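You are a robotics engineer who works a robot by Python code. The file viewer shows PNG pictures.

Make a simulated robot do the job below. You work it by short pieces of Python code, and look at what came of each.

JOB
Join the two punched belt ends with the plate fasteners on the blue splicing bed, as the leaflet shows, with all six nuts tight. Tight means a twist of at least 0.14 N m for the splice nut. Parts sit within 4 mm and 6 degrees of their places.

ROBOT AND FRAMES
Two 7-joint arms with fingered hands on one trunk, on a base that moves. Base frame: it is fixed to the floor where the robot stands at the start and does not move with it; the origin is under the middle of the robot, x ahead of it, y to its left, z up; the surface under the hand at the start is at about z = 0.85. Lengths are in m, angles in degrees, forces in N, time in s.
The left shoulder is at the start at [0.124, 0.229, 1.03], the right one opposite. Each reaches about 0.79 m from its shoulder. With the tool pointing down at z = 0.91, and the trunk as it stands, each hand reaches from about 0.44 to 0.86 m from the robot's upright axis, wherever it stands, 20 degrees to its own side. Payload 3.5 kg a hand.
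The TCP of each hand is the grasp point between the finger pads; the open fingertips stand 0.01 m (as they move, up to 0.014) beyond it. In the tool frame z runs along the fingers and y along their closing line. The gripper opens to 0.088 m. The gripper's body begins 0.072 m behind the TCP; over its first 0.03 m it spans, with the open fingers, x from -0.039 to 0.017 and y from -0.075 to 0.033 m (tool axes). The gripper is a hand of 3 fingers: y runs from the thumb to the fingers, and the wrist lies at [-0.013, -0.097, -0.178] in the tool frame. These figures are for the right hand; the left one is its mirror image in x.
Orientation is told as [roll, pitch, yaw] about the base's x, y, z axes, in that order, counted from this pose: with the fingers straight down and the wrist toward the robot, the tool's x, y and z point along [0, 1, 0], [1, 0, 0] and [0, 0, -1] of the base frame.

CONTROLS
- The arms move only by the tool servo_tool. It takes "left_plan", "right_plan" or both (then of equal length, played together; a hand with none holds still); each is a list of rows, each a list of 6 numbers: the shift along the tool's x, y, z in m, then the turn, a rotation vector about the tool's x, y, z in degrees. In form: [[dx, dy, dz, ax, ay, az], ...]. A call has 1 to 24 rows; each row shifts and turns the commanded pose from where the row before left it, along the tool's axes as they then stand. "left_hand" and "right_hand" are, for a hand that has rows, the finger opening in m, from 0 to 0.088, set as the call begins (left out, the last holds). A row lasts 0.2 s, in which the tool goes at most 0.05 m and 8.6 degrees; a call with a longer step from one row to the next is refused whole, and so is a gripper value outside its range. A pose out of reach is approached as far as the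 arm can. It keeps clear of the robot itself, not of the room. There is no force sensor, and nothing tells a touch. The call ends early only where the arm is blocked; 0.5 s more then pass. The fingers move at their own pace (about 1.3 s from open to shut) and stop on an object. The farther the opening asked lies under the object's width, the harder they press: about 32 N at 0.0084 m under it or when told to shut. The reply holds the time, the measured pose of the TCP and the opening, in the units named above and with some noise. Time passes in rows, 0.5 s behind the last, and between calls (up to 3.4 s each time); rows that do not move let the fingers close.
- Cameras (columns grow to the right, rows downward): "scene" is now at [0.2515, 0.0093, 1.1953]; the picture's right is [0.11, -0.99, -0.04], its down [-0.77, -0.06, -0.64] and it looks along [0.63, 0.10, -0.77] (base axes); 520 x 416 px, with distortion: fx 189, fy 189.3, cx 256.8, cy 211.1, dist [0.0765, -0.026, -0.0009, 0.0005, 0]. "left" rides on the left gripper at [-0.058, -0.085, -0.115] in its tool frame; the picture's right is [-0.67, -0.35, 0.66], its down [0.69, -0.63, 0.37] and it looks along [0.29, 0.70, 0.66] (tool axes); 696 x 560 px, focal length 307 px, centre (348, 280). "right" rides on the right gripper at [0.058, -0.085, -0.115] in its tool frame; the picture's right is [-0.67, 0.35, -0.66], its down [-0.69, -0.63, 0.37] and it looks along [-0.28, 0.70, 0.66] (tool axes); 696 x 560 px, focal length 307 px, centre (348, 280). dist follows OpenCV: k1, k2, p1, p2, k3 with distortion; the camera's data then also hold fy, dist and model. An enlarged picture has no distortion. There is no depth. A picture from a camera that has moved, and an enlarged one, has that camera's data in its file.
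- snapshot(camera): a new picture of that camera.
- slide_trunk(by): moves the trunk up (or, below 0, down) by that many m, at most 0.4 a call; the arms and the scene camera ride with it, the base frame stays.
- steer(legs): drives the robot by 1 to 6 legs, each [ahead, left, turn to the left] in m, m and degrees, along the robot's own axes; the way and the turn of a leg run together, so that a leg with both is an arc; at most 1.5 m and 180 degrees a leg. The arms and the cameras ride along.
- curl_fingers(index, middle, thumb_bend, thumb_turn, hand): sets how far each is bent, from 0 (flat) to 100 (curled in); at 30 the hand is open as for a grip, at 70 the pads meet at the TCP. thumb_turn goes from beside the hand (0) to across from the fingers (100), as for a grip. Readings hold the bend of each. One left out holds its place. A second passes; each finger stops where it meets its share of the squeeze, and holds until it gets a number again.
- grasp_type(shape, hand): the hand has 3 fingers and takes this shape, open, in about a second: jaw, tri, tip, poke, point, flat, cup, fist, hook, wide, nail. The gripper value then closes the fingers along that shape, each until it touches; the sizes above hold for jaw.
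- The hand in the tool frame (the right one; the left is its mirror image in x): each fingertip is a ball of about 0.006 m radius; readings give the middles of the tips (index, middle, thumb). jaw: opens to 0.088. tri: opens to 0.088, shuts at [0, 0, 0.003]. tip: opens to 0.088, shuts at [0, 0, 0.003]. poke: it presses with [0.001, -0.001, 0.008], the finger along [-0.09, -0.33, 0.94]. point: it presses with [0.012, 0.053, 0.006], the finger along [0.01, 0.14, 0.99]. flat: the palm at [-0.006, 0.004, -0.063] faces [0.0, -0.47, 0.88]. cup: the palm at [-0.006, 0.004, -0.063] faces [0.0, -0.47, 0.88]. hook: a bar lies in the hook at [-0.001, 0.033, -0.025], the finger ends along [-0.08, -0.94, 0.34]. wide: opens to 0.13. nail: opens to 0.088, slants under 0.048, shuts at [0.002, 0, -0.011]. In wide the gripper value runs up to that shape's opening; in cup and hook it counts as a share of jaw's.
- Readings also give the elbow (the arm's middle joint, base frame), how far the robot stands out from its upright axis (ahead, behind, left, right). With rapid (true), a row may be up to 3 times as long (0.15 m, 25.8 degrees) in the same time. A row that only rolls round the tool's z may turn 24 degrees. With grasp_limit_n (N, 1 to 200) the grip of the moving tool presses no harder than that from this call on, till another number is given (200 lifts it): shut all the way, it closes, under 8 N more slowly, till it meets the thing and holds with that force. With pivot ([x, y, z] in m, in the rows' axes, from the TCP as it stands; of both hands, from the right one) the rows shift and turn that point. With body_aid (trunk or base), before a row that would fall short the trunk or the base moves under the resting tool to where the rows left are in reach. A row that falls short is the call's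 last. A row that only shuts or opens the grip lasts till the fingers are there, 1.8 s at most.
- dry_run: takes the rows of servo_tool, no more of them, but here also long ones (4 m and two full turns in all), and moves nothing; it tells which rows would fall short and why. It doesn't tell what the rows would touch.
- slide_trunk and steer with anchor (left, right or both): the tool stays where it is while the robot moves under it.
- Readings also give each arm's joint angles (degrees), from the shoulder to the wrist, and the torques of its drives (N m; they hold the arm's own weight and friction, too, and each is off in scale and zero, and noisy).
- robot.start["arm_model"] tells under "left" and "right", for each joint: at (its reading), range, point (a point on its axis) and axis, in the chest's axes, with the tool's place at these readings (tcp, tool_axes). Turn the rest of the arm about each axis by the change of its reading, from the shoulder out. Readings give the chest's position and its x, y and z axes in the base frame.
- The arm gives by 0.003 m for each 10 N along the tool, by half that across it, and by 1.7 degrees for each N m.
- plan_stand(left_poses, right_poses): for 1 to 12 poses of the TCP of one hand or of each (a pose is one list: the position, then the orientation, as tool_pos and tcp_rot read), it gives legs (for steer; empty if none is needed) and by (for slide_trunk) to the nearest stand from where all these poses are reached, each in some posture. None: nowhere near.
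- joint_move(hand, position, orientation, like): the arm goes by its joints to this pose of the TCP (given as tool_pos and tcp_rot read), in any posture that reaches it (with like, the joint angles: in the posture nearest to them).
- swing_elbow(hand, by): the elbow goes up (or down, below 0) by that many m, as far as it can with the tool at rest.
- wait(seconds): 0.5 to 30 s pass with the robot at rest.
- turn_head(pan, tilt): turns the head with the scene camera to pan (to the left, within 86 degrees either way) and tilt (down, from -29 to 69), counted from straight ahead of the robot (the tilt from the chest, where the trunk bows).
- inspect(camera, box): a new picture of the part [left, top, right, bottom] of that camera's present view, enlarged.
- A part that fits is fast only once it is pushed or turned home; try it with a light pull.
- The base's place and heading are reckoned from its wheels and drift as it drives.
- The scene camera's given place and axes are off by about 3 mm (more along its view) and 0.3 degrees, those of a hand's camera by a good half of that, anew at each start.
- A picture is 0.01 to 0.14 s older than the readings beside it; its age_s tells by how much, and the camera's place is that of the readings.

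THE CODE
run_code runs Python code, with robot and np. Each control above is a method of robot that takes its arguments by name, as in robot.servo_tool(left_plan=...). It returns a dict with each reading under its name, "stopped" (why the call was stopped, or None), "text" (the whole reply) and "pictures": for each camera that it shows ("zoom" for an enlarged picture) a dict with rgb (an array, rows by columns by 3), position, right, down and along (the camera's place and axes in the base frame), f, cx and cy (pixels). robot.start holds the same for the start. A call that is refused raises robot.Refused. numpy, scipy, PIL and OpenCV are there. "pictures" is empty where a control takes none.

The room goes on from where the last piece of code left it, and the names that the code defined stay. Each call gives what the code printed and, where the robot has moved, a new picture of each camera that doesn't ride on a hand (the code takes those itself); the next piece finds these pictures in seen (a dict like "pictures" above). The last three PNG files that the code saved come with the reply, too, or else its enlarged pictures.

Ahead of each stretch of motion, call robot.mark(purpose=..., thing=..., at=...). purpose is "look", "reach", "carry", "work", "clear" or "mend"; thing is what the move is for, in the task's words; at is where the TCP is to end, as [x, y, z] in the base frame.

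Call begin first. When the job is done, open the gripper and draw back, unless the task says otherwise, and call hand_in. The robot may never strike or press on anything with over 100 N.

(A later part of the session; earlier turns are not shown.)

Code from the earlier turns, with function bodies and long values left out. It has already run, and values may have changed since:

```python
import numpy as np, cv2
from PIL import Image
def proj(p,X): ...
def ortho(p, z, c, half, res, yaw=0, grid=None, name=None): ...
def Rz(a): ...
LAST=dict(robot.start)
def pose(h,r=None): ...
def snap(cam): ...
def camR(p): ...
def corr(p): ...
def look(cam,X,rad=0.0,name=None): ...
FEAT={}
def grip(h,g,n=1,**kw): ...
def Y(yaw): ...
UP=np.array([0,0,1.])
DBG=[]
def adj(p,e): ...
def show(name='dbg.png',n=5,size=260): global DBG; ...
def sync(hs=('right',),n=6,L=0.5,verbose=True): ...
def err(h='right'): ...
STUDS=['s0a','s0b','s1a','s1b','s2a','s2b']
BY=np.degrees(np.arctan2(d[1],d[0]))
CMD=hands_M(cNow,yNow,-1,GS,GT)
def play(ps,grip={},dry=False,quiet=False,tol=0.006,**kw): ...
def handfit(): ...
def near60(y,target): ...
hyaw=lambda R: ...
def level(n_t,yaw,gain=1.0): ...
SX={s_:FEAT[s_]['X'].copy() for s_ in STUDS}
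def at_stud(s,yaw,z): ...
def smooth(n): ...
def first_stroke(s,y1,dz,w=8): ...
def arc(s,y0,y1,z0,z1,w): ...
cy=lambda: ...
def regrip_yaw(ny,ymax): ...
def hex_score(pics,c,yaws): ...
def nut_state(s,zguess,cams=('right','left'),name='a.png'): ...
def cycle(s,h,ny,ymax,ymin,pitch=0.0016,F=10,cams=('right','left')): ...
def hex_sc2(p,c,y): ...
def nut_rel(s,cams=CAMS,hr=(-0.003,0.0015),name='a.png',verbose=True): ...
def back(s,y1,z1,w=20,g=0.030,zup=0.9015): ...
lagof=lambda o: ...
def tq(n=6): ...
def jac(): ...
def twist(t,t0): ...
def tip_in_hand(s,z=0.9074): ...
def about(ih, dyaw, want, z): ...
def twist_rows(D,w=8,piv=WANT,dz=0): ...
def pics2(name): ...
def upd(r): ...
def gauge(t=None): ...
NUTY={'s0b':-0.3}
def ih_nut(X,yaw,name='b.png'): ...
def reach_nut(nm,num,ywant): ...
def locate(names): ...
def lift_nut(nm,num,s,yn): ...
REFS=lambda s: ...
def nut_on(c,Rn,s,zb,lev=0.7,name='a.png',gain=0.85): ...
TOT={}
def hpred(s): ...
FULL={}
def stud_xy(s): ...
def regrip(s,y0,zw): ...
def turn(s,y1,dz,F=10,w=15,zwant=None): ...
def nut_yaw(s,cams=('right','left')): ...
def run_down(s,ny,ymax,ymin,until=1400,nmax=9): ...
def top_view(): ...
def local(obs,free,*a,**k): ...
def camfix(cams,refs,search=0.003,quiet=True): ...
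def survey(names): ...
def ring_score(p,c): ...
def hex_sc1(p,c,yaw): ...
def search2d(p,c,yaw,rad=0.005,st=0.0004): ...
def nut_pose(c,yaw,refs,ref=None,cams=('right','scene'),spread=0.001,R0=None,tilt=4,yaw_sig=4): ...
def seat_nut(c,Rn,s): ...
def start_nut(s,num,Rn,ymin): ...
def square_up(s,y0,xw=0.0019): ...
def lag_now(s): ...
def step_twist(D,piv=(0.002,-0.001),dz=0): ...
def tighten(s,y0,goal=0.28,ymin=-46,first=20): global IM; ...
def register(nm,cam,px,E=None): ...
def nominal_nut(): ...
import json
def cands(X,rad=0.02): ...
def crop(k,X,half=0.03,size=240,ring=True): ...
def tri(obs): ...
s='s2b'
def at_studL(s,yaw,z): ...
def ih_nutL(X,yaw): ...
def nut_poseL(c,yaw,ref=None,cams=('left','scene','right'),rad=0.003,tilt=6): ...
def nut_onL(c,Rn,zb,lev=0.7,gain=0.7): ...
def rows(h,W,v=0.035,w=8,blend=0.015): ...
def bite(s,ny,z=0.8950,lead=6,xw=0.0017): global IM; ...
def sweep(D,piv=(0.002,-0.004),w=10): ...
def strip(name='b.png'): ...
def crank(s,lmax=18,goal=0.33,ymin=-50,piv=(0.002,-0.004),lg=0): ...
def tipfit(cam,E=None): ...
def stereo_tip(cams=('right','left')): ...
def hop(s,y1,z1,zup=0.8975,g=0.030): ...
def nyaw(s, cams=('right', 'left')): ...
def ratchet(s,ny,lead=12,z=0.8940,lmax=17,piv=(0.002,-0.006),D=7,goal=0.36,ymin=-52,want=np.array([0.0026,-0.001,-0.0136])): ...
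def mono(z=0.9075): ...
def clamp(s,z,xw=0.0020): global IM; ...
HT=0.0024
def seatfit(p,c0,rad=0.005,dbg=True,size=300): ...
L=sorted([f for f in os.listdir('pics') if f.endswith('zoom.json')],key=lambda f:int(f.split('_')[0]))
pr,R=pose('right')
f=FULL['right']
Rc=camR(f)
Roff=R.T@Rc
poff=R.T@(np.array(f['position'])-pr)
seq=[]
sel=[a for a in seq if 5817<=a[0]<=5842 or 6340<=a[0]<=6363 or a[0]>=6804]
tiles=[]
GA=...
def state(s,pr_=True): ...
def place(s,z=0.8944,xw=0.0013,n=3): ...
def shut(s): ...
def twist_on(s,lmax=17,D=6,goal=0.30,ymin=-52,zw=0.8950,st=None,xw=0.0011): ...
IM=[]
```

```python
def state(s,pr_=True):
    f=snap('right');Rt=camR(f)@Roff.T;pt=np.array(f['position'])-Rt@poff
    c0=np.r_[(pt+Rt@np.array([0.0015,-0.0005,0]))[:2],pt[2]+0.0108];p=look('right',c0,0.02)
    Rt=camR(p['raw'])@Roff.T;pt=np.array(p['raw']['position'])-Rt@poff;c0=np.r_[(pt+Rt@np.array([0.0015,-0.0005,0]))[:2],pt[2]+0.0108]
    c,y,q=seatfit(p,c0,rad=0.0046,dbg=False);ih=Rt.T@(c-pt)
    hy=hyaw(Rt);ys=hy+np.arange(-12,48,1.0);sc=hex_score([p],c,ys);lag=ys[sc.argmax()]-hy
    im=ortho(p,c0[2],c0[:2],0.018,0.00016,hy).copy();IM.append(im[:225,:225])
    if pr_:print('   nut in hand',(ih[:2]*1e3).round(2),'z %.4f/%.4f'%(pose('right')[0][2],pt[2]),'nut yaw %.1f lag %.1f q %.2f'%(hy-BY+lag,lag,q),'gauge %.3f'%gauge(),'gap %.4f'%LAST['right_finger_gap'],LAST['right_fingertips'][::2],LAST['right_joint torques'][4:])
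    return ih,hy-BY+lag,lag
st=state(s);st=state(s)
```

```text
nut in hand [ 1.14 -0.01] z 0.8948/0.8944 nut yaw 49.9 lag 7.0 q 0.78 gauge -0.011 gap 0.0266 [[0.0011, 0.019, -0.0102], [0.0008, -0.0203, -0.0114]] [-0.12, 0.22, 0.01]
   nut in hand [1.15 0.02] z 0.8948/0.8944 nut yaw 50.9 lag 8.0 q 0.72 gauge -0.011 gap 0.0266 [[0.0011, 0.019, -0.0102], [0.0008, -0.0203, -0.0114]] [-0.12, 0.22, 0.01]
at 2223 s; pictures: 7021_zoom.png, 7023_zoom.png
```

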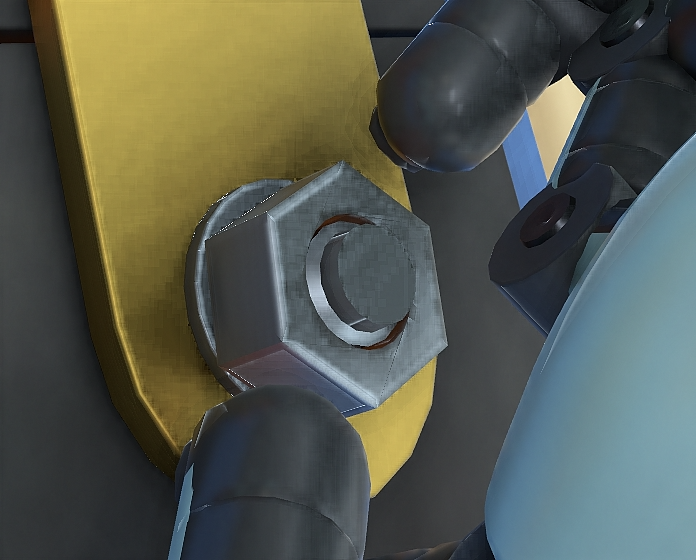

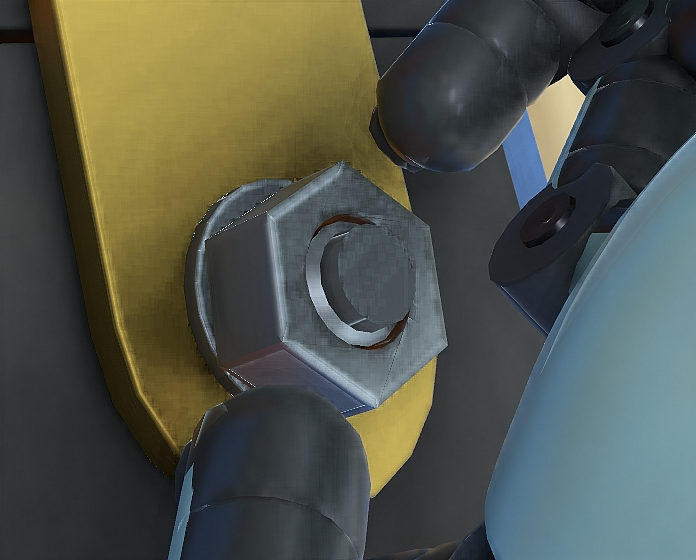

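```python
st=shut(s);gm,ny=twist_on(s,lmax=18,st=st)
```

```text
nut in hand [ 0.34 -0.36] z 0.8953/0.8960 nut yaw 53.3 lag 10.0 q 0.70 gauge 0.059 gap 0.0098 [[0.0027, 0.0112, -0.0106], [-0.0004, -0.0138, -0.0105]] [-0.62, -0.17, -0.01]
yaw 37.0 z 0.8955   nut in hand [-0.35 -0.56] z 0.8955/0.8942 nut yaw 50.3 lag 13.0 q 0.63 gauge 0.164 gap 0.0094 [[0.0034, 0.0112, -0.0086], [-0.0013, -0.0138, -0.0107]] [-1.27, -0.33, 0.04]
yaw 31.0 z 0.8971   nut in hand [-0.83 -0.53] z 0.8971/0.8962 nut yaw 48.8 lag 17.0 q 0.64 gauge 0.175 gap 0.0090 [[0.0034, 0.0112, -0.0086], [-0.0023, -0.0142, -0.0112]] [-1.95, -0.72, 0.01]
sync right true-my [ 0.   -0.6   0.15] [-0.01 -0.   -0.01] reading-true [-3.67  4.68  3.29] [-0.22 -0.19  0.88] rms 0.24
Traceback (most recent call last):
  File "code297", line 1, in <module>
    st=shut(s);gm,ny=twist_on(s,lmax=18,st=st)
                     ~~~~~~~~^^^^^^^^^^^^^^^^^
  File "code295", line 20, in twist_on
    play({'right':twist_rows(D,w=8,piv=np.array([0.002,py]),dz=dz)},quiet=True);g=gauge();gm=max(gm,g);print('yaw %.1f z %.4f'%(cy(),pose('right')[0][2]),end='');ih,ny,lg=state(s)
    ~~~~^^^^^^^^^^^^^^^^^^^^^^^^^^^^^^^^^^^^^^^^^^^^^^^^^^^^^^^^^^^^^^^^^^^^^^^
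  File "code143", line 14, in play
    sync((h,),4);raise RuntimeError('fell short')
                 ^^^^^^^^^^^^^^^^^^^^^^^^^^^^^^^^
RuntimeError: fell short
at 2227 s; pictures: scene, 7026_zoom.png, 7029_zoom.png, 7032_zoom.png
```

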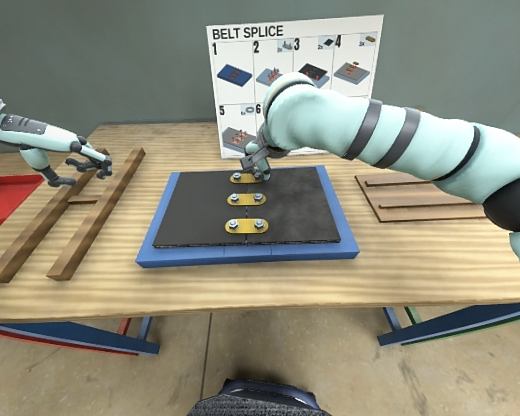

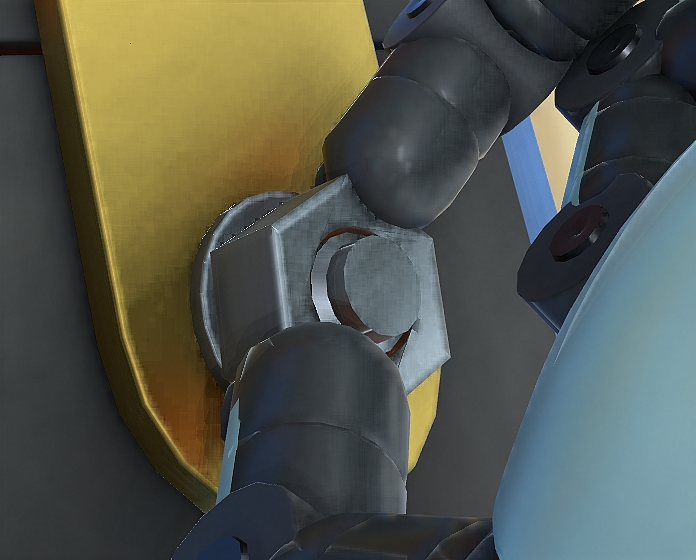

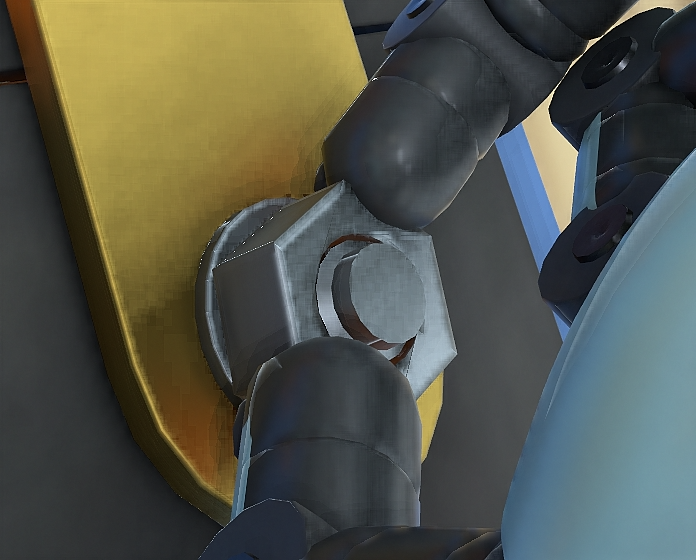

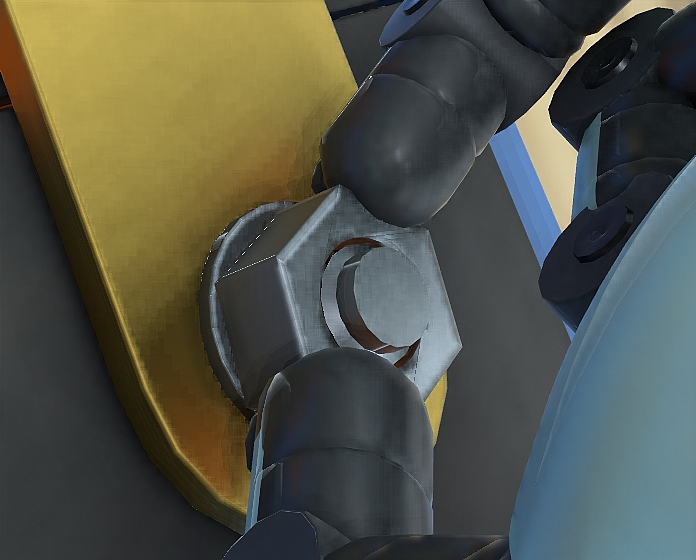

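```python
st=state(s); t=tq(3)
J=jac();pr,R=pose('right');Jt=np.c_[J[:,:3]@R,J[:,3:]@R];print(np.round(Jt,3));print(LAST['right_joint angles'])
def wrench(dt,Jt,pt=np.array([0.001,0,-0.009])):
    # unknown Fx,Fy (Fz from the arm's give not used), Mz at the contact centre
    Jl=Jt[4:,:3]+np.cross(Jt[4:,3:],pt);A=np.c_[Jl[:,0],Jl[:,1],Jt[4:,5]];return np.linalg.solve(A,dt)
b=np.array([-0.15,0.2,0.015])
for nm,tt in (('now',t[4:]),('0.175',[-1.95,-.72,.01]),('0.164',[-1.27,-.33,.04]),('shut',[-.62,-.17,-.01]),('4th shut',[.1,.14,.1]),('4th',[-.36,-.05,.11]),('s2a .239',[.3,-.34,.15]),('s2a .286',[-.06,-.46,.16])):
    print(nm,wrench(np.array(tt)-b,Jt).round(3),wrench(np.array(tt)-b,Jt,np.zeros(3)).round(3))
```

```text
   nut in hand [-1.34 -0.27] z 0.8971/0.8963 nut yaw 49.8 lag 24.0 q 0.64 gauge 0.219 gap 0.0088 [[0.0034, 0.0112, -0.0086], [-0.004, -0.0138, -0.011]] [-1.8, -1.08, 0.02]
tq [14.593  8.53   5.193 -3.253 -1.703 -1.053  0.03 ] sd [0.373 0.283 0.085 0.118 0.009 0.019 0.022]
[[ 0.107  0.103 -0.496 -0.847 -0.454 -0.278]
 [-0.55   0.005 -0.126 -0.221 -0.175  0.96 ]
 [ 0.1    0.082 -0.39  -0.731  0.681 -0.044]
 [ 0.304 -0.168  0.002 -0.073 -0.142 -0.987]
 [ 0.141 -0.118  0.061  0.672  0.724 -0.154]
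 [ 0.174  0.051 -0.039 -0.3    0.949 -0.093]
 [ 0.025  0.008 -0.006 -0.001  0.605  0.797]]
[107.2, 36.0, -65.0, 89.5, 91.4, -85.1, 69.8]
now [-8.444  3.42   0.194] [-8.007  3.243  0.242]
0.175 [-7.492  6.871  0.109] [-7.104  6.515  0.158]
0.164 [-4.453  4.488  0.095] [-4.222  4.256  0.125]
shut [-2.541  1.104  0.02 ] [-2.409  1.047  0.035]
4th shut [ 0.299 -2.029  0.12 ] [ 0.284 -1.924  0.116]
4th [-1.409 -0.035  0.155] [-1.336 -0.033  0.162]
s2a .239 [-1.353 -5.988  0.266] [-1.283 -5.678  0.264]
s2a .286 [-2.564 -4.273  0.291] [-2.431 -4.052  0.298]
at 2228 s; pictures: scene, 7040_zoom.png
```

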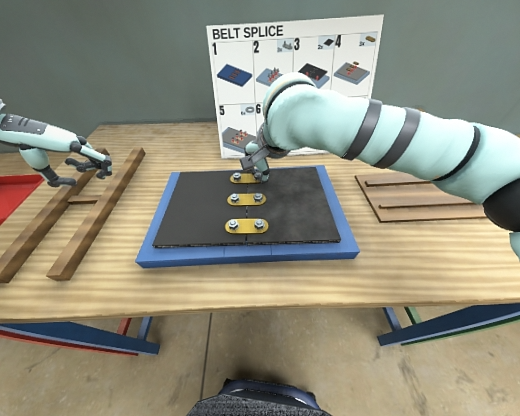

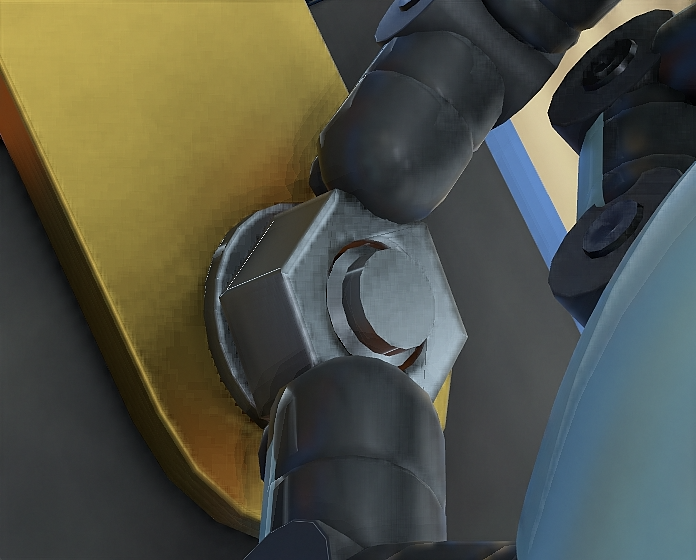

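```python
IM=[];p,R=CMD['right'];play({'right':[(p+R@np.array([0.0,-0.0015*k,0]),R) for k in (1,2)]},quiet=True,tol=0.009);st=state(s);print(wrench(np.array(LAST['right_joint torques'][4:])-b,Jt,np.zeros(3)),R.T@err('right'));strip()
```

```text
nut in hand [-1.34 -0.17] z 0.8970/0.8954 nut yaw 56.6 lag 31.0 q 0.69 gauge 0.161 gap 0.0090 [[0.0034, 0.0117, -0.0082], [0.0021, -0.014, -0.0107]] [-0.89, -1.59, -0.09]
[-8.8215 -4.5352  0.1914] [ 0.0058  0.0029 -0.0032]
at 2229 s; pictures: scene, b.png
```

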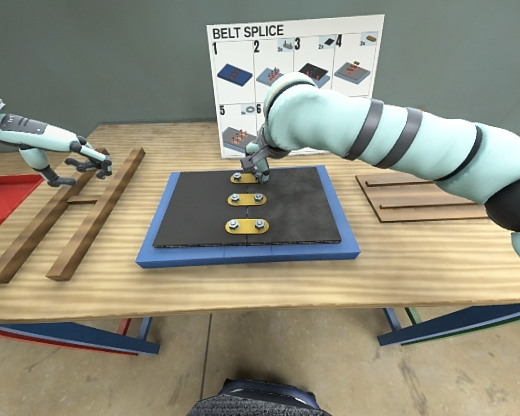

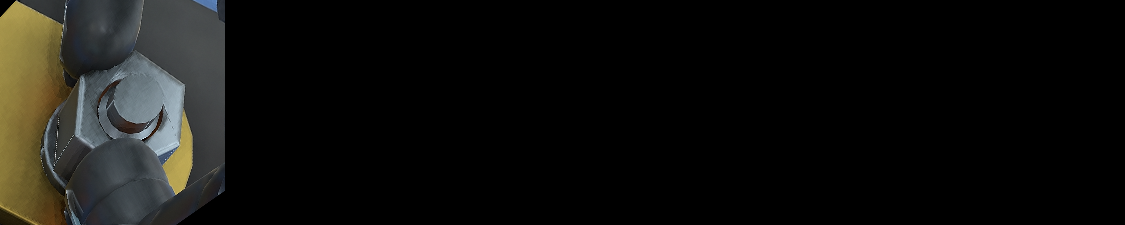

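```python
pr,R=pose('right');pc,Rc=CMD['right']
play({'right':[(pc+0.7*(pr-pc),Rc)]*2},quiet=True,tol=0.009)
IM=[];hop(s,50.3-17,0.8942,zup=0.8955,g=0.026)
def place(s,z=0.8943,xw=0.0015,n=3):
    for i in range(n+1):
        ih,ny,lg=state(s);ex=ih[0]-xw;ey=ih[1];f=FULL['right'];zc=(np.array(f['position'])-camR(f)@Roff.T@poff)[2];ez=z-(pose('right')[0][2]+zc)/2
        if (abs(ex)<0.0007 and abs(ey)<0.0016 and abs(ez)<0.0008) or i==n:return ny
        p,R=CMD['right'];p2=p+R@np.r_[0.45*ex if abs(ex)>0.0005 else 0,0.45*ey if abs(ey)>0.001 else 0,0]+UP*(0.45*ez if abs(ez)>0.0005 else 0)
        play({'right':[(p2,R)]*2},quiet=True)
ny=place(s);strip()
```

```text
t=2231.9 right pos [0.6004 0.0053 0.8948] err [0.6 0.3 0.6] rot [0.0, -0.1, 46.6] rerr [ 0.1 -0.1 -0.1] gap 0.0266 bend [68.0, 93.0, 50.0, 100.0]
   nut in hand [ 1.46 -1.01] z 0.8948/0.8949 nut yaw 51.2 lag 18.0 q 0.78 gauge 0.024 gap 0.0266 [[0.0015, 0.0206, -0.0106], [0.0015, -0.0204, -0.0122]] [-0.21, 0.17, 0.04]
at 2232 s; pictures: scene, b.png
```

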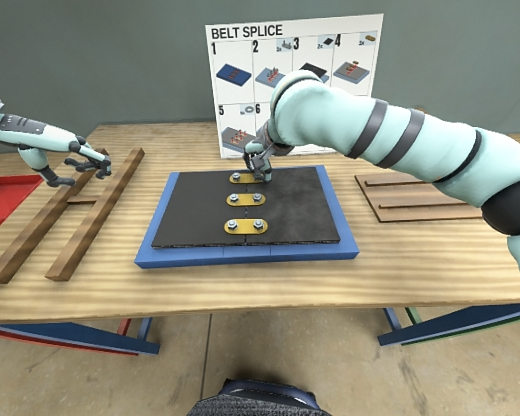

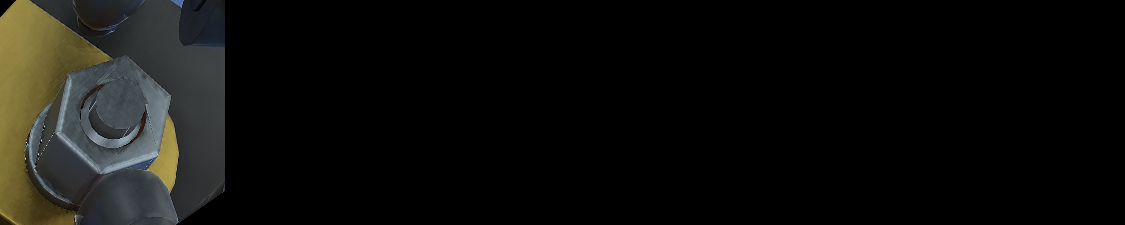

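```python
def force():
    J=jac();pr,R=pose('right');Jt=np.c_[J[:,:3]@R,J[:,3:]@R];return wrench(np.array(LAST['right_joint torques'][4:])-BASE,Jt,np.zeros(3)).round(3)
BASE=np.array(LAST['right_joint torques'][4:])
st=shut(s);print(force())
for i in range(2):
    play({'right':twist_rows(4,w=8,piv=np.array([0.002,-0.001]))},quiet=True,tol=0.009);st=state(s);print(force())
    if st[2]>24:break
strip()
```

```text
nut in hand [ 0.82 -0.48] z 0.8943/0.8943 nut yaw 47.3 lag 14.0 q 0.62 gauge 0.017 gap 0.0123 [[0.0021, 0.0111, -0.0098], [0.001, -0.0157, -0.0123]] [0.09, 0.18, 0.04]
[ 0.881 -1.676 -0.009]
   nut in hand [ 0.78 -0.46] z 0.8960/0.8953 nut yaw 46.5 lag 17.0 q 0.63 gauge 0.050 gap 0.0105 [[0.0029, 0.0119, -0.0087], [0.0009, -0.015, -0.0108]] [-0.4, 0.08, 0.05]
[-0.778  0.641  0.03 ]
   nut in hand [ 0.36 -0.31] z 0.8960/0.8942 nut yaw 45.8 lag 20.0 q 0.69 gauge 0.108 gap 0.0108 [[0.0029, 0.0119, -0.0087], [0.0004, -0.0149, -0.0108]] [-0.37, 0.06, 0.1]
[-0.708  0.405  0.092]
at 2235 s; pictures: scene, b.png
```

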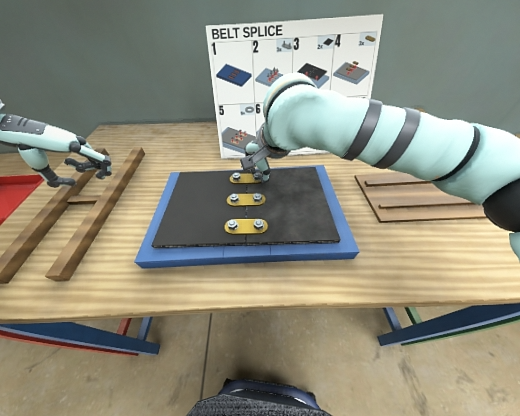

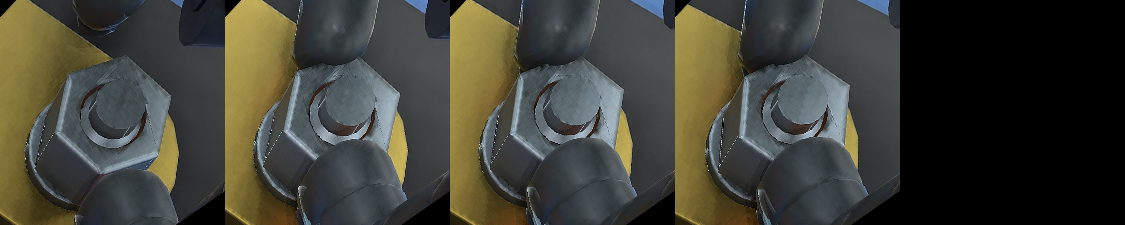

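```python
def yaw3(s,cams=('left','scene'),ref=None,size=300):
    out=[]
    for cam in cams:
        c0=SX[s]-HT*UP;p=look(cam,c0,0.02)
        if p is None:continue
        c,y,q=seatfit(p,c0,rad=0.004,size=size);ys=y+np.arange(-12,12.1,0.5);sc=hex_score([p],c,ys);y2=ys[sc.argmax()]
        r_=cy()+15 if ref is None else ref;out.append((cam,round(near60(y-BY,r_),1),round(near60(y2-BY,r_),1),q))
    print(s,out);return out
DBG.clear();o=yaw3(s,('left','scene','right'));show('a.png',n=3,size=300)
tiles=[]
for k in (5839,5842,6356,6359,6906,6966):
    j=json.load(open('pics/%d_zoom.json'%k));p=dict(j);p['rgb']=np.array(Image.open('pics/%d_zoom.png'%k).convert('RGB'));Rt=camR(j)@Roff.T;pt=np.array(j['position'])-Rt@poff
    u,v=proj(p,pt+Rt@np.array([0.002,0,-0.009]));tiles.append(cv2.resize(p['rgb'][int(v)-200:int(v)+200,int(u)-190:int(u)+130],(384,480)))
Image.fromarray(np.vstack([np.hstack(tiles[:3]),np.hstack(tiles[3:])])).save('b.png')
```

```text
s2b [('left', np.float64(51.3), np.float64(50.8), 0.86), ('scene', np.float64(48.8), np.float64(53.8), 0.73), ('right', np.float64(42.1), np.float64(46.6), 0.67)]
at 2235 s; pictures: a.png, b.png
```

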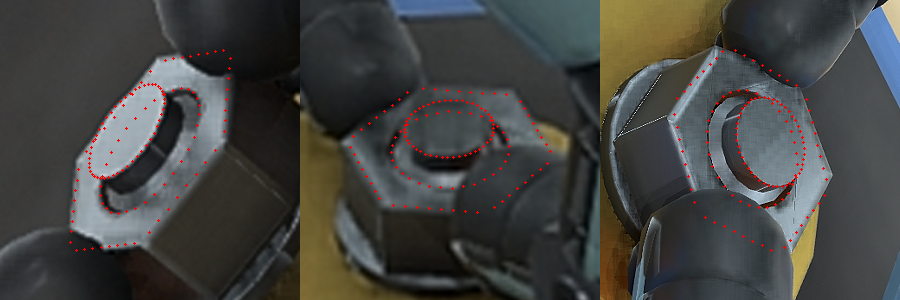

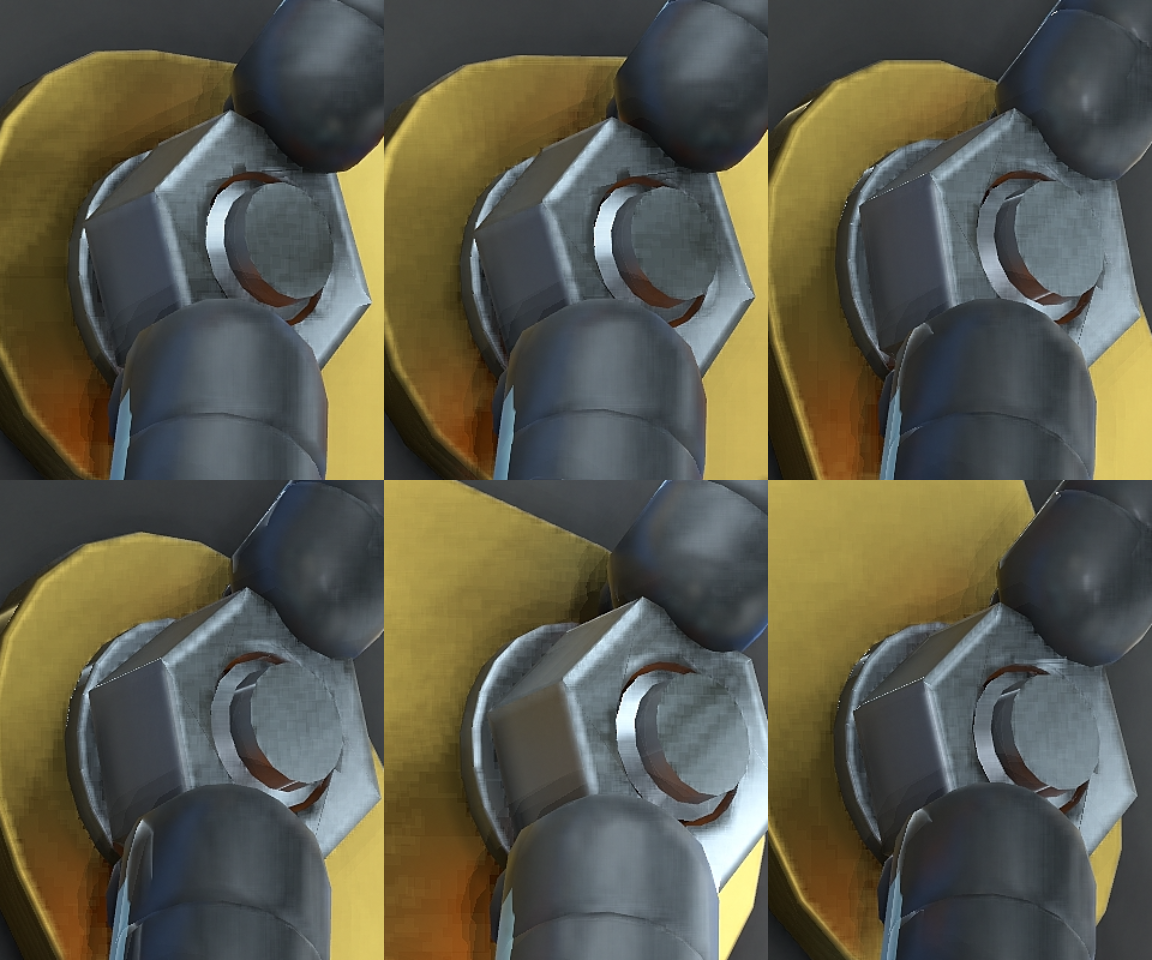

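```python
NUTY['s2b']=51.;TOT['s2b']=1542.;FEAT['s2b']['gone']=False
for n in SX:TOT.setdefault(n,1520.)
def goto_nut(s_,num,yaw,z=0.8943,zup=0.914,stop_above=False):
    global s,IM
    pr,R=pose('right');pc,Rc=CMD['right']
    if np.linalg.norm(pr-pc)>0.003:play({'right':[(pc+0.7*(pr-pc),Rc)]*2},quiet=True,tol=0.012)
    s=s_;g,Rg=at_stud(s,yaw,z);robot.mark(purpose='reach',thing='nut %d'%num,at=g.tolist());p,R=CMD['right']
    W=[(np.r_[p[:2],zup],R),(np.r_[g[:2],zup],Rg),(g+0.005*UP,Rg)]
    ps=[CMD['right']]*2+rows('right',W,v=0.02,w=8,blend=0.005)+[(g+0.002*UP,Rg),(g,Rg),(g,Rg)]
    assert 'every row' in play({'right':ps},dry=True)['text']
    play({'right':ps},{'right':0.028});sync(('right',),6,verbose=False);CMD['right']=(CMD['right'][0],Y(hyaw(CMD['right'][1])));IM=[]
    robot.mark(purpose='work',thing='nut %d'%num,at=g.tolist())
def resurvey(names,cams=('scene','left')):
    FULL.clear();DBG.clear();E,o=camfix(cams,list(STUDS),quiet=False)
    for n in names:
        pics=[adj(p_,E[p_['cam']]) for p_ in (look(cam,SX[n],0.02) for cam in cams) if p_ is not None];F=[seatfit(p_,SX[n]-HT*UP,rad=0.004,size=250) for p_ in pics]
        print(n,[(p_['cam'],(Rz(-BY)@(c-SX[n])*1e3).round(1)[:2].tolist(),round(near60(y-BY,NUTY[n]),1),q) for p_,(c,y,q) in zip(pics,F)],'was %.1f'%NUTY[n])
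    show('a.png',n=6,size=250)
resurvey(['s2a','s1a','s1b','s0a','s0b'])
```

```text
refs [('s0a', 's'), ('s0b', 's'), ('s1a', 's'), ('s1b', 's'), ('s2a', 's'), ('s2b', 's'), ('s0a', 'l'), ('s0b', 'l'), ('s1a', 'l'), ('s1b', 'l'), ('s2a', 'l'), ('s2b', 'l')] [('s1a', 'scene', 0.45), ('s1b', 'scene', 0.48), ('s2a', 'scene', 0.39), ('s1a', 'left', 0.33), ('s1b', 'left', 0.29), ('s2b', 'left', 0.4)] {'l': [-0.1, -0.2, 1.3], 's': [0.8, -1.1, 0.1]}
s2a [('scene', [0.3, -0.3], np.float64(46.7), 0.88), ('left', [0.3, -0.4], np.float64(51.3), 0.89)] was 36.2
s1a [('scene', [-0.2, 0.3], np.float64(-20.0), 0.8), ('left', [-0.1, 0.5], np.float64(-19.5), 0.83)] was -23.1
s1b [('scene', [0.1, 0.4], np.float64(47.6), 0.85), ('left', [0.2, 0.3], np.float64(48.7), 0.8)] was 46.0
s0a [('scene', [-0.0, -0.1], np.float64(42.3), 0.85), ('left', [-0.1, 0.0], np.float64(43.4), 0.77)] was 40.7
s0b [('scene', [0.1, -0.1], np.float64(18.4), 0.84), ('left', [0.3, -0.5], np.float64(19.1), 0.74)] was 15.9
at 2235 s; pictures: a.png
```

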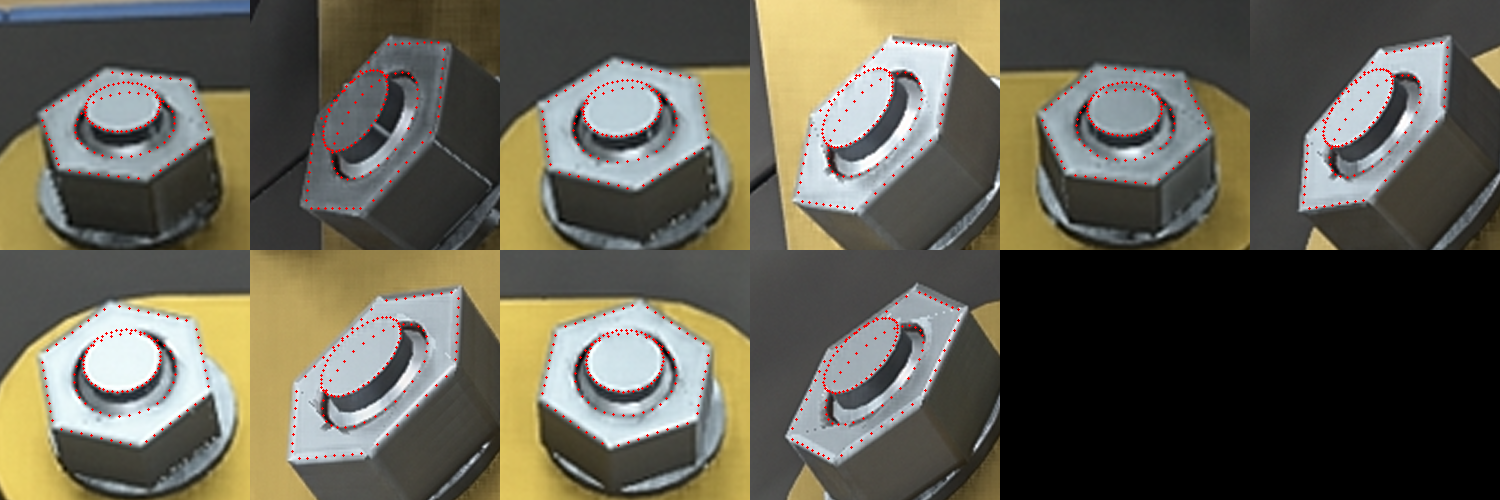

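```python
NUTY.update({'s2a':49.5,'s1a':-19.7,'s1b':48.2,'s0a':42.9,'s0b':18.8})
goto_nut('s2a',5,46);ny=place(s);BASE=np.array(LAST['right_joint torques'][4:]);o=yaw3(s,('left',));o=yaw3('s2b',('left','scene'),ref=50);strip()
```

```text
DRY 11 every row is in reach
right fingertips at the last pose, as now bent (base frame): [[0.593, 0.067, 0.904], [0.595, 0.05, 0.944], [0.582, 0.042, 0.906]]
t=2238.2 right pos [0.5888 0.0562 0.8948] err [-0.9  0.7  0.5] rot [0.0, 0.2, 59.3] rerr [-0.2  0.1 -0.1] gap 0.0282 bend [67.0, 93.0, 49.0, 100.0]
   nut in hand [-0.75 -0.31] z 0.8948/0.8950 nut yaw 45.9 lag 0.0 q 0.66 gauge 0.019 gap 0.0282 [[0.0017, 0.0205, -0.0095], [0.0011, -0.021, -0.0108]] [-0.1, 0.22, 0.03]
   nut in hand [ 1.26 -0.66] z 0.8946/0.8947 nut yaw 45.9 lag 0.0 q 0.72 gauge -0.037 gap 0.0282 [[0.0017, 0.0205, -0.0095], [0.0011, -0.021, -0.0108]] [-0.08, 0.22, -0.01]
s2a [('left', np.float64(45.2), np.float64(44.7), 0.83)]
s2b [('left', np.float64(46.9), np.float64(54.9), 0.55), ('scene', np.float64(53.0), np.float64(53.5), 0.82)]
at 2239 s; pictures: scene, b.png
```

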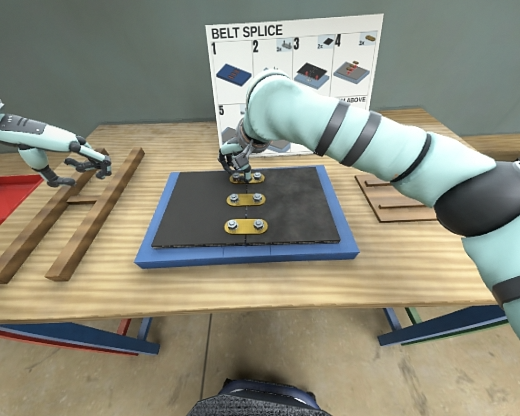

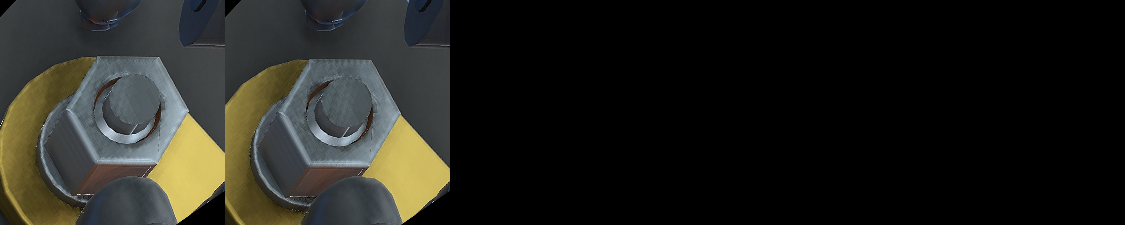

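```python
def lyaw(s,ref):
    c0=SX[s]-HT*UP;p=look('left',c0,0.02);c,y,q=seatfit(p,c0,rad=0.004,dbg=False);ys=y+np.arange(-12,12.1,0.5);y2=ys[hex_score([p],c,ys).argmax()]
    return near60(y-BY,ref),near60(y2-BY,ref),q
def twist_on(s,lmax=22,D=7,goal=0.30,ymin=-52,piv=(0.002,-0.002),nmax=8):
    gm=0
    for i in range(nmax):
        if cy()-D<ymin:break
        play({'right':twist_rows(D,w=8,piv=np.array(piv))},quiet=True,tol=0.009);g=gauge();gm=max(gm,g);print('yaw %.1f'%cy(),end='');ih,ny,lg=state(s);l=lyaw(s,ny);print('        left: %.1f %.1f q %.2f'%l,'F',force())
        if l[2]>0.7 and abs(l[0]-l[1])<3:lg=(lg+(l[0]+l[1])-2*cy())/3
        if lg>=lmax or g>goal or LAST['right_finger_gap']<0.006:break
    strip();return gm,ny
BASE=np.array([-0.09,0.22,0.015]);st=shut(s);gm,ny=twist_on(s,lmax=16)
```

```text
nut in hand [ 1.76 -1.19] z 0.8955/0.8959 nut yaw 45.9 lag 0.0 q 0.62 gauge -0.025 gap 0.0095 [[0.0013, 0.0098, -0.0101], [0.0012, -0.0146, -0.0117]] [0.09, 0.23, 0.01]
yaw 39.0   nut in hand [ 1.23 -1.29] z 0.8956/0.8945 nut yaw 46.0 lag 7.0 q 0.67 gauge 0.049 gap 0.0086 [[0.0035, 0.0108, -0.01], [0.0007, -0.0139, -0.0108]] [-0.19, -0.02, 0.03]
        left: 45.2 44.2 q 0.81 F [-0.988 -1.004  0.062]
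yaw 32.0   nut in hand [ 0.78 -1.32] z 0.8956/0.8953 nut yaw 44.2 lag 12.0 q 0.66 gauge 0.134 gap 0.0084 [[0.002, 0.0108, -0.0086], [-0.0011, -0.0142, -0.0106]] [-0.1, -0.05, 0.1]
        left: 41.1 35.6 q 0.78 F [-0.919 -1.561  0.154]
yaw 25.0   nut in hand [ 0.54 -1.34] z 0.8957/0.8955 nut yaw 37.4 lag 12.0 q 0.68 gauge 0.121 gap 0.0085 [[0.002, 0.0108, -0.0086], [-0.0021, -0.014, -0.0108]] [-0.13, -0.33, 0.05]
        left: 40.6 33.1 q 0.79 F [-2.369 -2.519  0.145]
yaw 18.0   nut in hand [ 0.7  -1.33] z 0.8958/0.8962 nut yaw 31.4 lag 13.0 q 0.62 gauge 0.182 gap 0.0081 [[0.002, 0.0108, -0.0086], [-0.0013, -0.0136, -0.0109]] [-0.1, -0.39, 0.09]
        left: 20.9 30.9 q 0.78 F [-2.917 -2.504  0.21 ]
yaw 11.0   nut in hand [ 0.45 -1.3 ] z 0.8958/0.8958 nut yaw 24.6 lag 13.0 q 0.62 gauge 0.178 gap 0.0081 [[0.002, 0.0108, -0.0086], [-0.0021, -0.0137, -0.0103]] [0.1, -0.36, 0.08]
        left: 16.8 28.3 q 0.76 F [-3.052 -3.177  0.211]
yaw 4.0   nut in hand [ 0.11 -1.41] z 0.8959/0.8956 nut yaw 20.7 lag 16.0 q 0.65 gauge 0.229 gap 0.0080 [[0.002, 0.0108, -0.0086], [-0.003, -0.0136, -0.0116]] [0.04, -0.45, 0.11]
        left: 21.7 24.2 q 0.71 F [-3.86  -2.512  0.264]
at 2244 s; pictures: scene, b.png
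```

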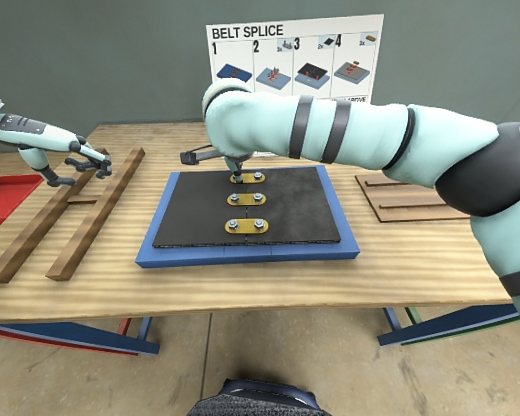

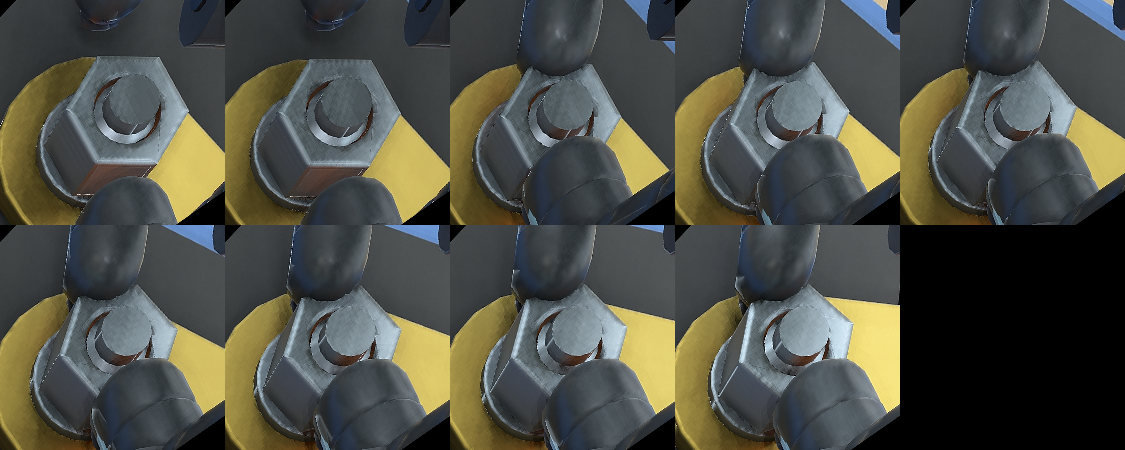

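```python
IM=[];gm,ny=twist_on(s,lmax=22,D=6,nmax=3,goal=0.32)
```

```text
yaw -2.0   nut in hand [ 0.24 -1.35] z 0.8959/0.8968 nut yaw 16.9 lag 18.0 q 0.66 gauge 0.238 gap 0.0080 [[0.0045, 0.0106, -0.0089], [-0.003, -0.0136, -0.0116]] [-0.12, -0.53, 0.12]
        left: 13.9 19.9 q 0.73 F [-4.353 -1.109  0.274]
yaw -8.0   nut in hand [ 0.22 -1.36] z 0.8964/0.8960 nut yaw 12.8 lag 20.0 q 0.68 gauge 0.329 gap 0.0079 [[0.0045, 0.0106, -0.0089], [-0.003, -0.0136, -0.0116]] [0.66, -0.58, 0.09]
        left: 11.9 16.9 q 0.78 F [-6.524 -5.446  0.369]
at 2245 s; pictures: scene, b.png
```

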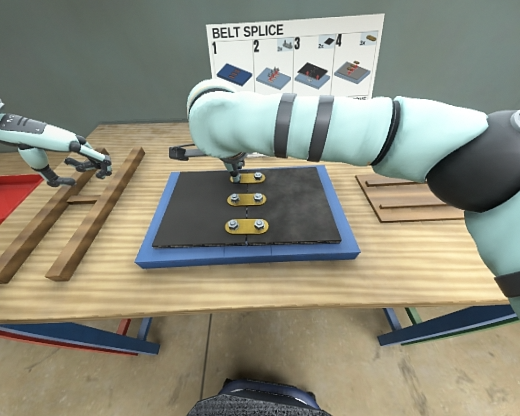

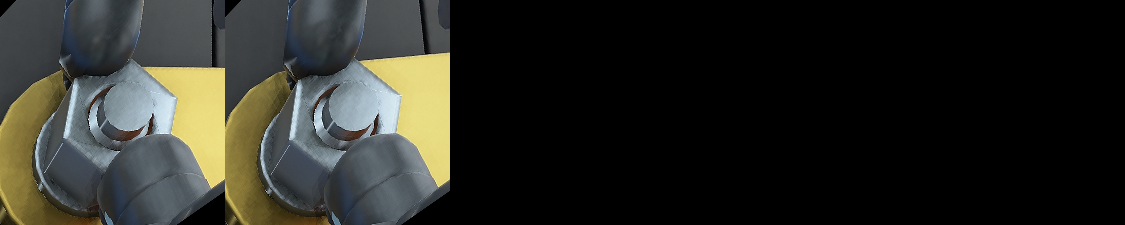

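```python
NUTY['s2a']=13.5;o=yaw3('s2b',('left','scene'),ref=52)
goto_nut('s2b',6,52,z=0.8946);ny=place(s,z=0.8947);BASE=np.array(LAST['right_joint torques'][4:]);print(lyaw(s,ny));strip()
```

```text
s2b [('left', np.float64(51.5), np.float64(49.0), 0.48), ('scene', np.float64(52.2), np.float64(52.2), 0.8)]
DRY 16 every row is in reach
right fingertips at the last pose, as now bent (base frame): [[0.6, 0.017, 0.903], [0.605, 0.001, 0.943], [0.596, -0.009, 0.905]]
t=2249.0 right pos [0.6008 0.0079 0.8938] err [ 0.9  2.3 -0.8] rot [-0.1, -0.1, 65.2] rerr [ 0.  -0.1 -0.2] gap 0.0281 bend [67.0, 93.0, 50.0, 100.0]
   nut in hand [ 0.76 -0.15] z 0.8938/0.8934 nut yaw 49.8 lag -2.0 q 0.68 gauge 0.044 gap 0.0281 [[0.0018, 0.0195, -0.0103], [0.0003, -0.0207, -0.01]] [-0.04, 0.22, 0.05]
   nut in hand [ 0.77 -0.21] z 0.8939/0.8935 nut yaw 49.8 lag -2.0 q 0.68 gauge 0.005 gap 0.0281 [[0.0018, 0.0195, -0.0103], [0.0003, -0.0207, -0.01]] [-0.04, 0.25, 0.02]
   nut in hand [1.89 0.23] z 0.8951/0.8950 nut yaw 50.8 lag -1.0 q 0.72 gauge -0.011 gap 0.0281 [[0.0018, 0.0195, -0.0103], [0.0003, -0.0207, -0.01]] [-0.03, 0.25, 0.01]
(np.float64(51.57116718756627), np.float64(52.07116718756627), 0.88)
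at 2250 s; pictures: scene, b.png
```

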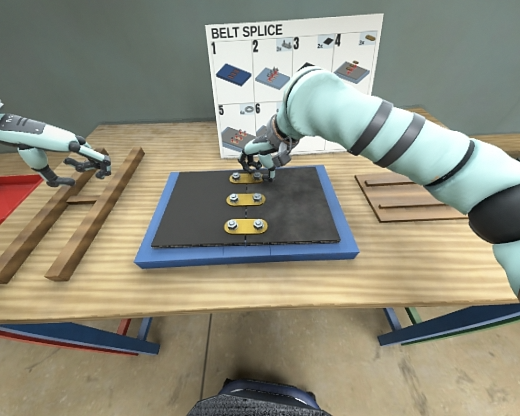

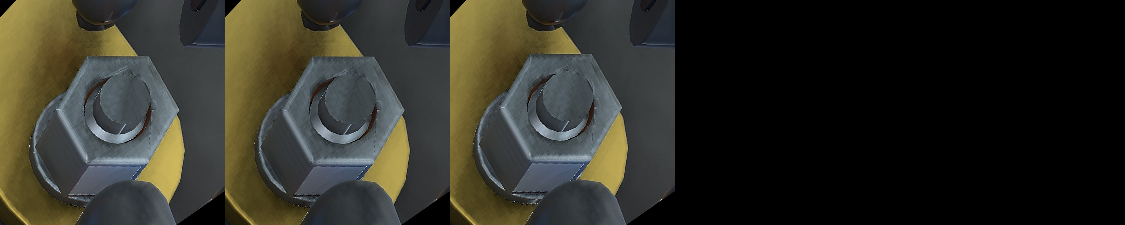

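```python
IM=[];BASE=np.array([-0.04,0.24,0.015]);st=shut(s);gm,ny=twist_on(s,lmax=22,D=7,goal=0.31,nmax=9)
```

```text
nut in hand [2.21 0.1 ] z 0.8954/0.8953 nut yaw 52.8 lag 1.0 q 0.66 gauge 0.010 gap 0.0096 [[0.0027, 0.0124, -0.0107], [0.0015, -0.0138, -0.0108]] [0.12, 0.25, 0.04]
yaw 45.0   nut in hand [ 1.62 -0.34] z 0.8955/0.8937 nut yaw 50.2 lag 5.0 q 0.65 gauge 0.056 gap 0.0086 [[0.0024, 0.0107, -0.0088], [0.0015, -0.0139, -0.0107]] [-0.41, 0.12, 0.03]
        left: 48.5 52.0 q 0.80 F [-1.717  0.804  0.064]
yaw 38.0   nut in hand [ 0.5 -0.6] z 0.8949/0.8952 nut yaw 50.1 lag 12.0 q 0.65 gauge 0.105 gap 0.0086 [[0.0024, 0.0107, -0.0088], [-0.0008, -0.0136, -0.0113]] [-0.89, -0.41, 0.0]
        left: 51.7 47.7 q 0.77 F [-4.643  0.358  0.122]
yaw 31.0   nut in hand [-0.08 -0.69] z 0.8954/0.8953 nut yaw 50.2 lag 19.0 q 0.63 gauge 0.150 gap 0.0077 [[0.0024, 0.0107, -0.0088], [-0.0029, -0.0142, -0.0109]] [-1.22, -0.56, 0.03]
        left: 52.0 40.0 q 0.83 F [-5.883  2.367  0.17 ]
yaw 24.0   nut in hand [-0.55 -0.88] z 0.8955/0.8953 nut yaw 47.7 lag 23.0 q 0.69 gauge 0.234 gap 0.0077 [[0.0024, 0.0107, -0.0088], [-0.0034, -0.0134, -0.0109]] [-1.14, -0.8, 0.08]
        left: 52.4 42.4 q 0.81 F [-6.253  1.603  0.261]
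at 2254 s; pictures: scene, b.png
```

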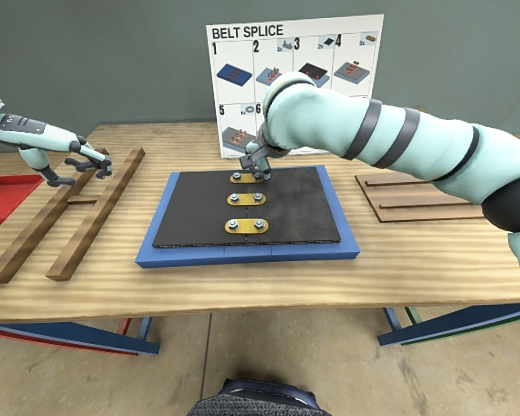

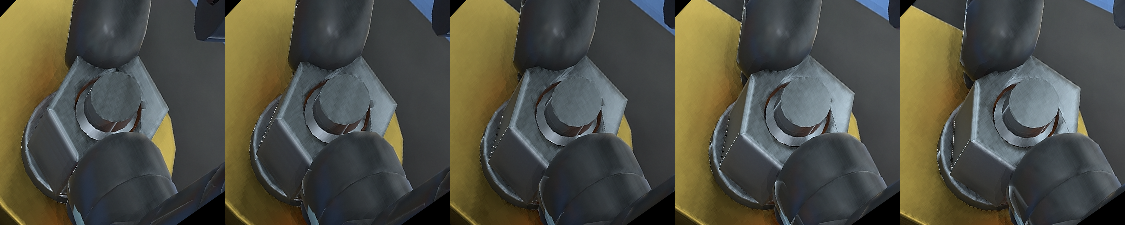

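```python
NUTY['s2b']=50.
print(yaw3('s1b',('left','scene'),ref=48))
goto_nut('s1b',3,47.5,z=0.8946);ny=place(s,z=0.8947);print(lyaw(s,ny));strip()
```

```text
s1b [('left', np.float64(47.9), np.float64(46.9), 0.81), ('scene', np.float64(46.6), np.float64(48.1), 0.84)]
[('left', np.float64(47.9), np.float64(46.9), 0.81), ('scene', np.float64(46.6), np.float64(48.1), 0.84)]
DRY 11 every row is in reach
right fingertips at the last pose, as now bent (base frame): [[0.534, 0.003, 0.903], [0.536, -0.014, 0.943], [0.528, -0.023, 0.905]]
t=2258.1 right pos [ 0.5306 -0.0085  0.8952] err [-0.7  0.3  0.6] rot [0.0, 0.2, 60.6] rerr [-0.2  0.1 -0.3] gap 0.0286 bend [66.0, 93.0, 50.0, 100.0]
   nut in hand [1.   0.25] z 0.8952/0.8953 nut yaw 48.0 lag 1.0 q 0.66 gauge 0.014 gap 0.0286 [[0.0011, 0.0206, -0.0106], [0.0009, -0.0206, -0.0124]] [-0.15, 0.19, 0.03]
(np.float64(46.83454884517474), np.float64(44.33454884517474), 0.86)
at 2258 s; pictures: scene, b.png
```

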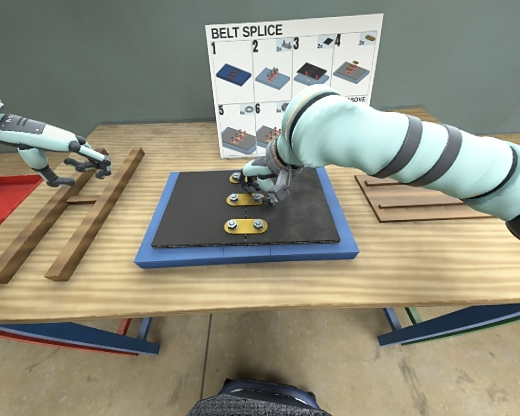

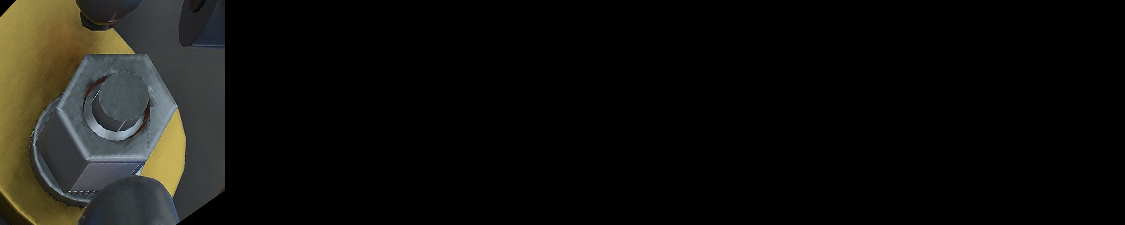

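```python
IM=[];BASE=np.array([-0.15,0.19,0.015]);st=shut(s);gm,ny=twist_on(s,lmax=22,D=8,goal=0.31,nmax=10)
```

```text
nut in hand [ 1.74 -0.89] z 0.8956/0.8952 nut yaw 48.1 lag 1.0 q 0.58 gauge -0.014 gap 0.0094 [[0.0029, 0.011, -0.0085], [0.0014, -0.0135, -0.0116]] [0.3, 0.08, 0.01]
yaw 39.5   nut in hand [ 1.13 -1.38] z 0.8958/0.8950 nut yaw 47.9 lag 8.0 q 0.61 gauge 0.066 gap 0.0087 [[0.0029, 0.011, -0.0085], [0.0005, -0.0139, -0.0102]] [-0.19, -0.29, 0.01]
        left: 49.2 39.7 q 0.75 F [-1.889 -2.452  0.079]
yaw 31.5   nut in hand [ 0.32 -1.36] z 0.8955/0.8974 nut yaw 46.9 lag 15.0 q 0.65 gauge 0.104 gap 0.0084 [[0.0029, 0.011, -0.0085], [-0.0017, -0.0137, -0.0109]] [-0.14, -0.44, 0.02]
        left: 44.4 46.9 q 0.79 F [-2.837 -3.019  0.126]
yaw 23.5   nut in hand [-0.37 -1.35] z 0.8957/0.8967 nut yaw 45.9 lag 22.0 q 0.62 gauge 0.160 gap 0.0078 [[0.0029, 0.011, -0.0085], [-0.003, -0.0133, -0.0114]] [-0.55, -0.86, 0.02]
        left: 45.8 39.8 q 0.73 F [-5.535 -1.168  0.188]
at 2262 s; pictures: scene, b.png
```

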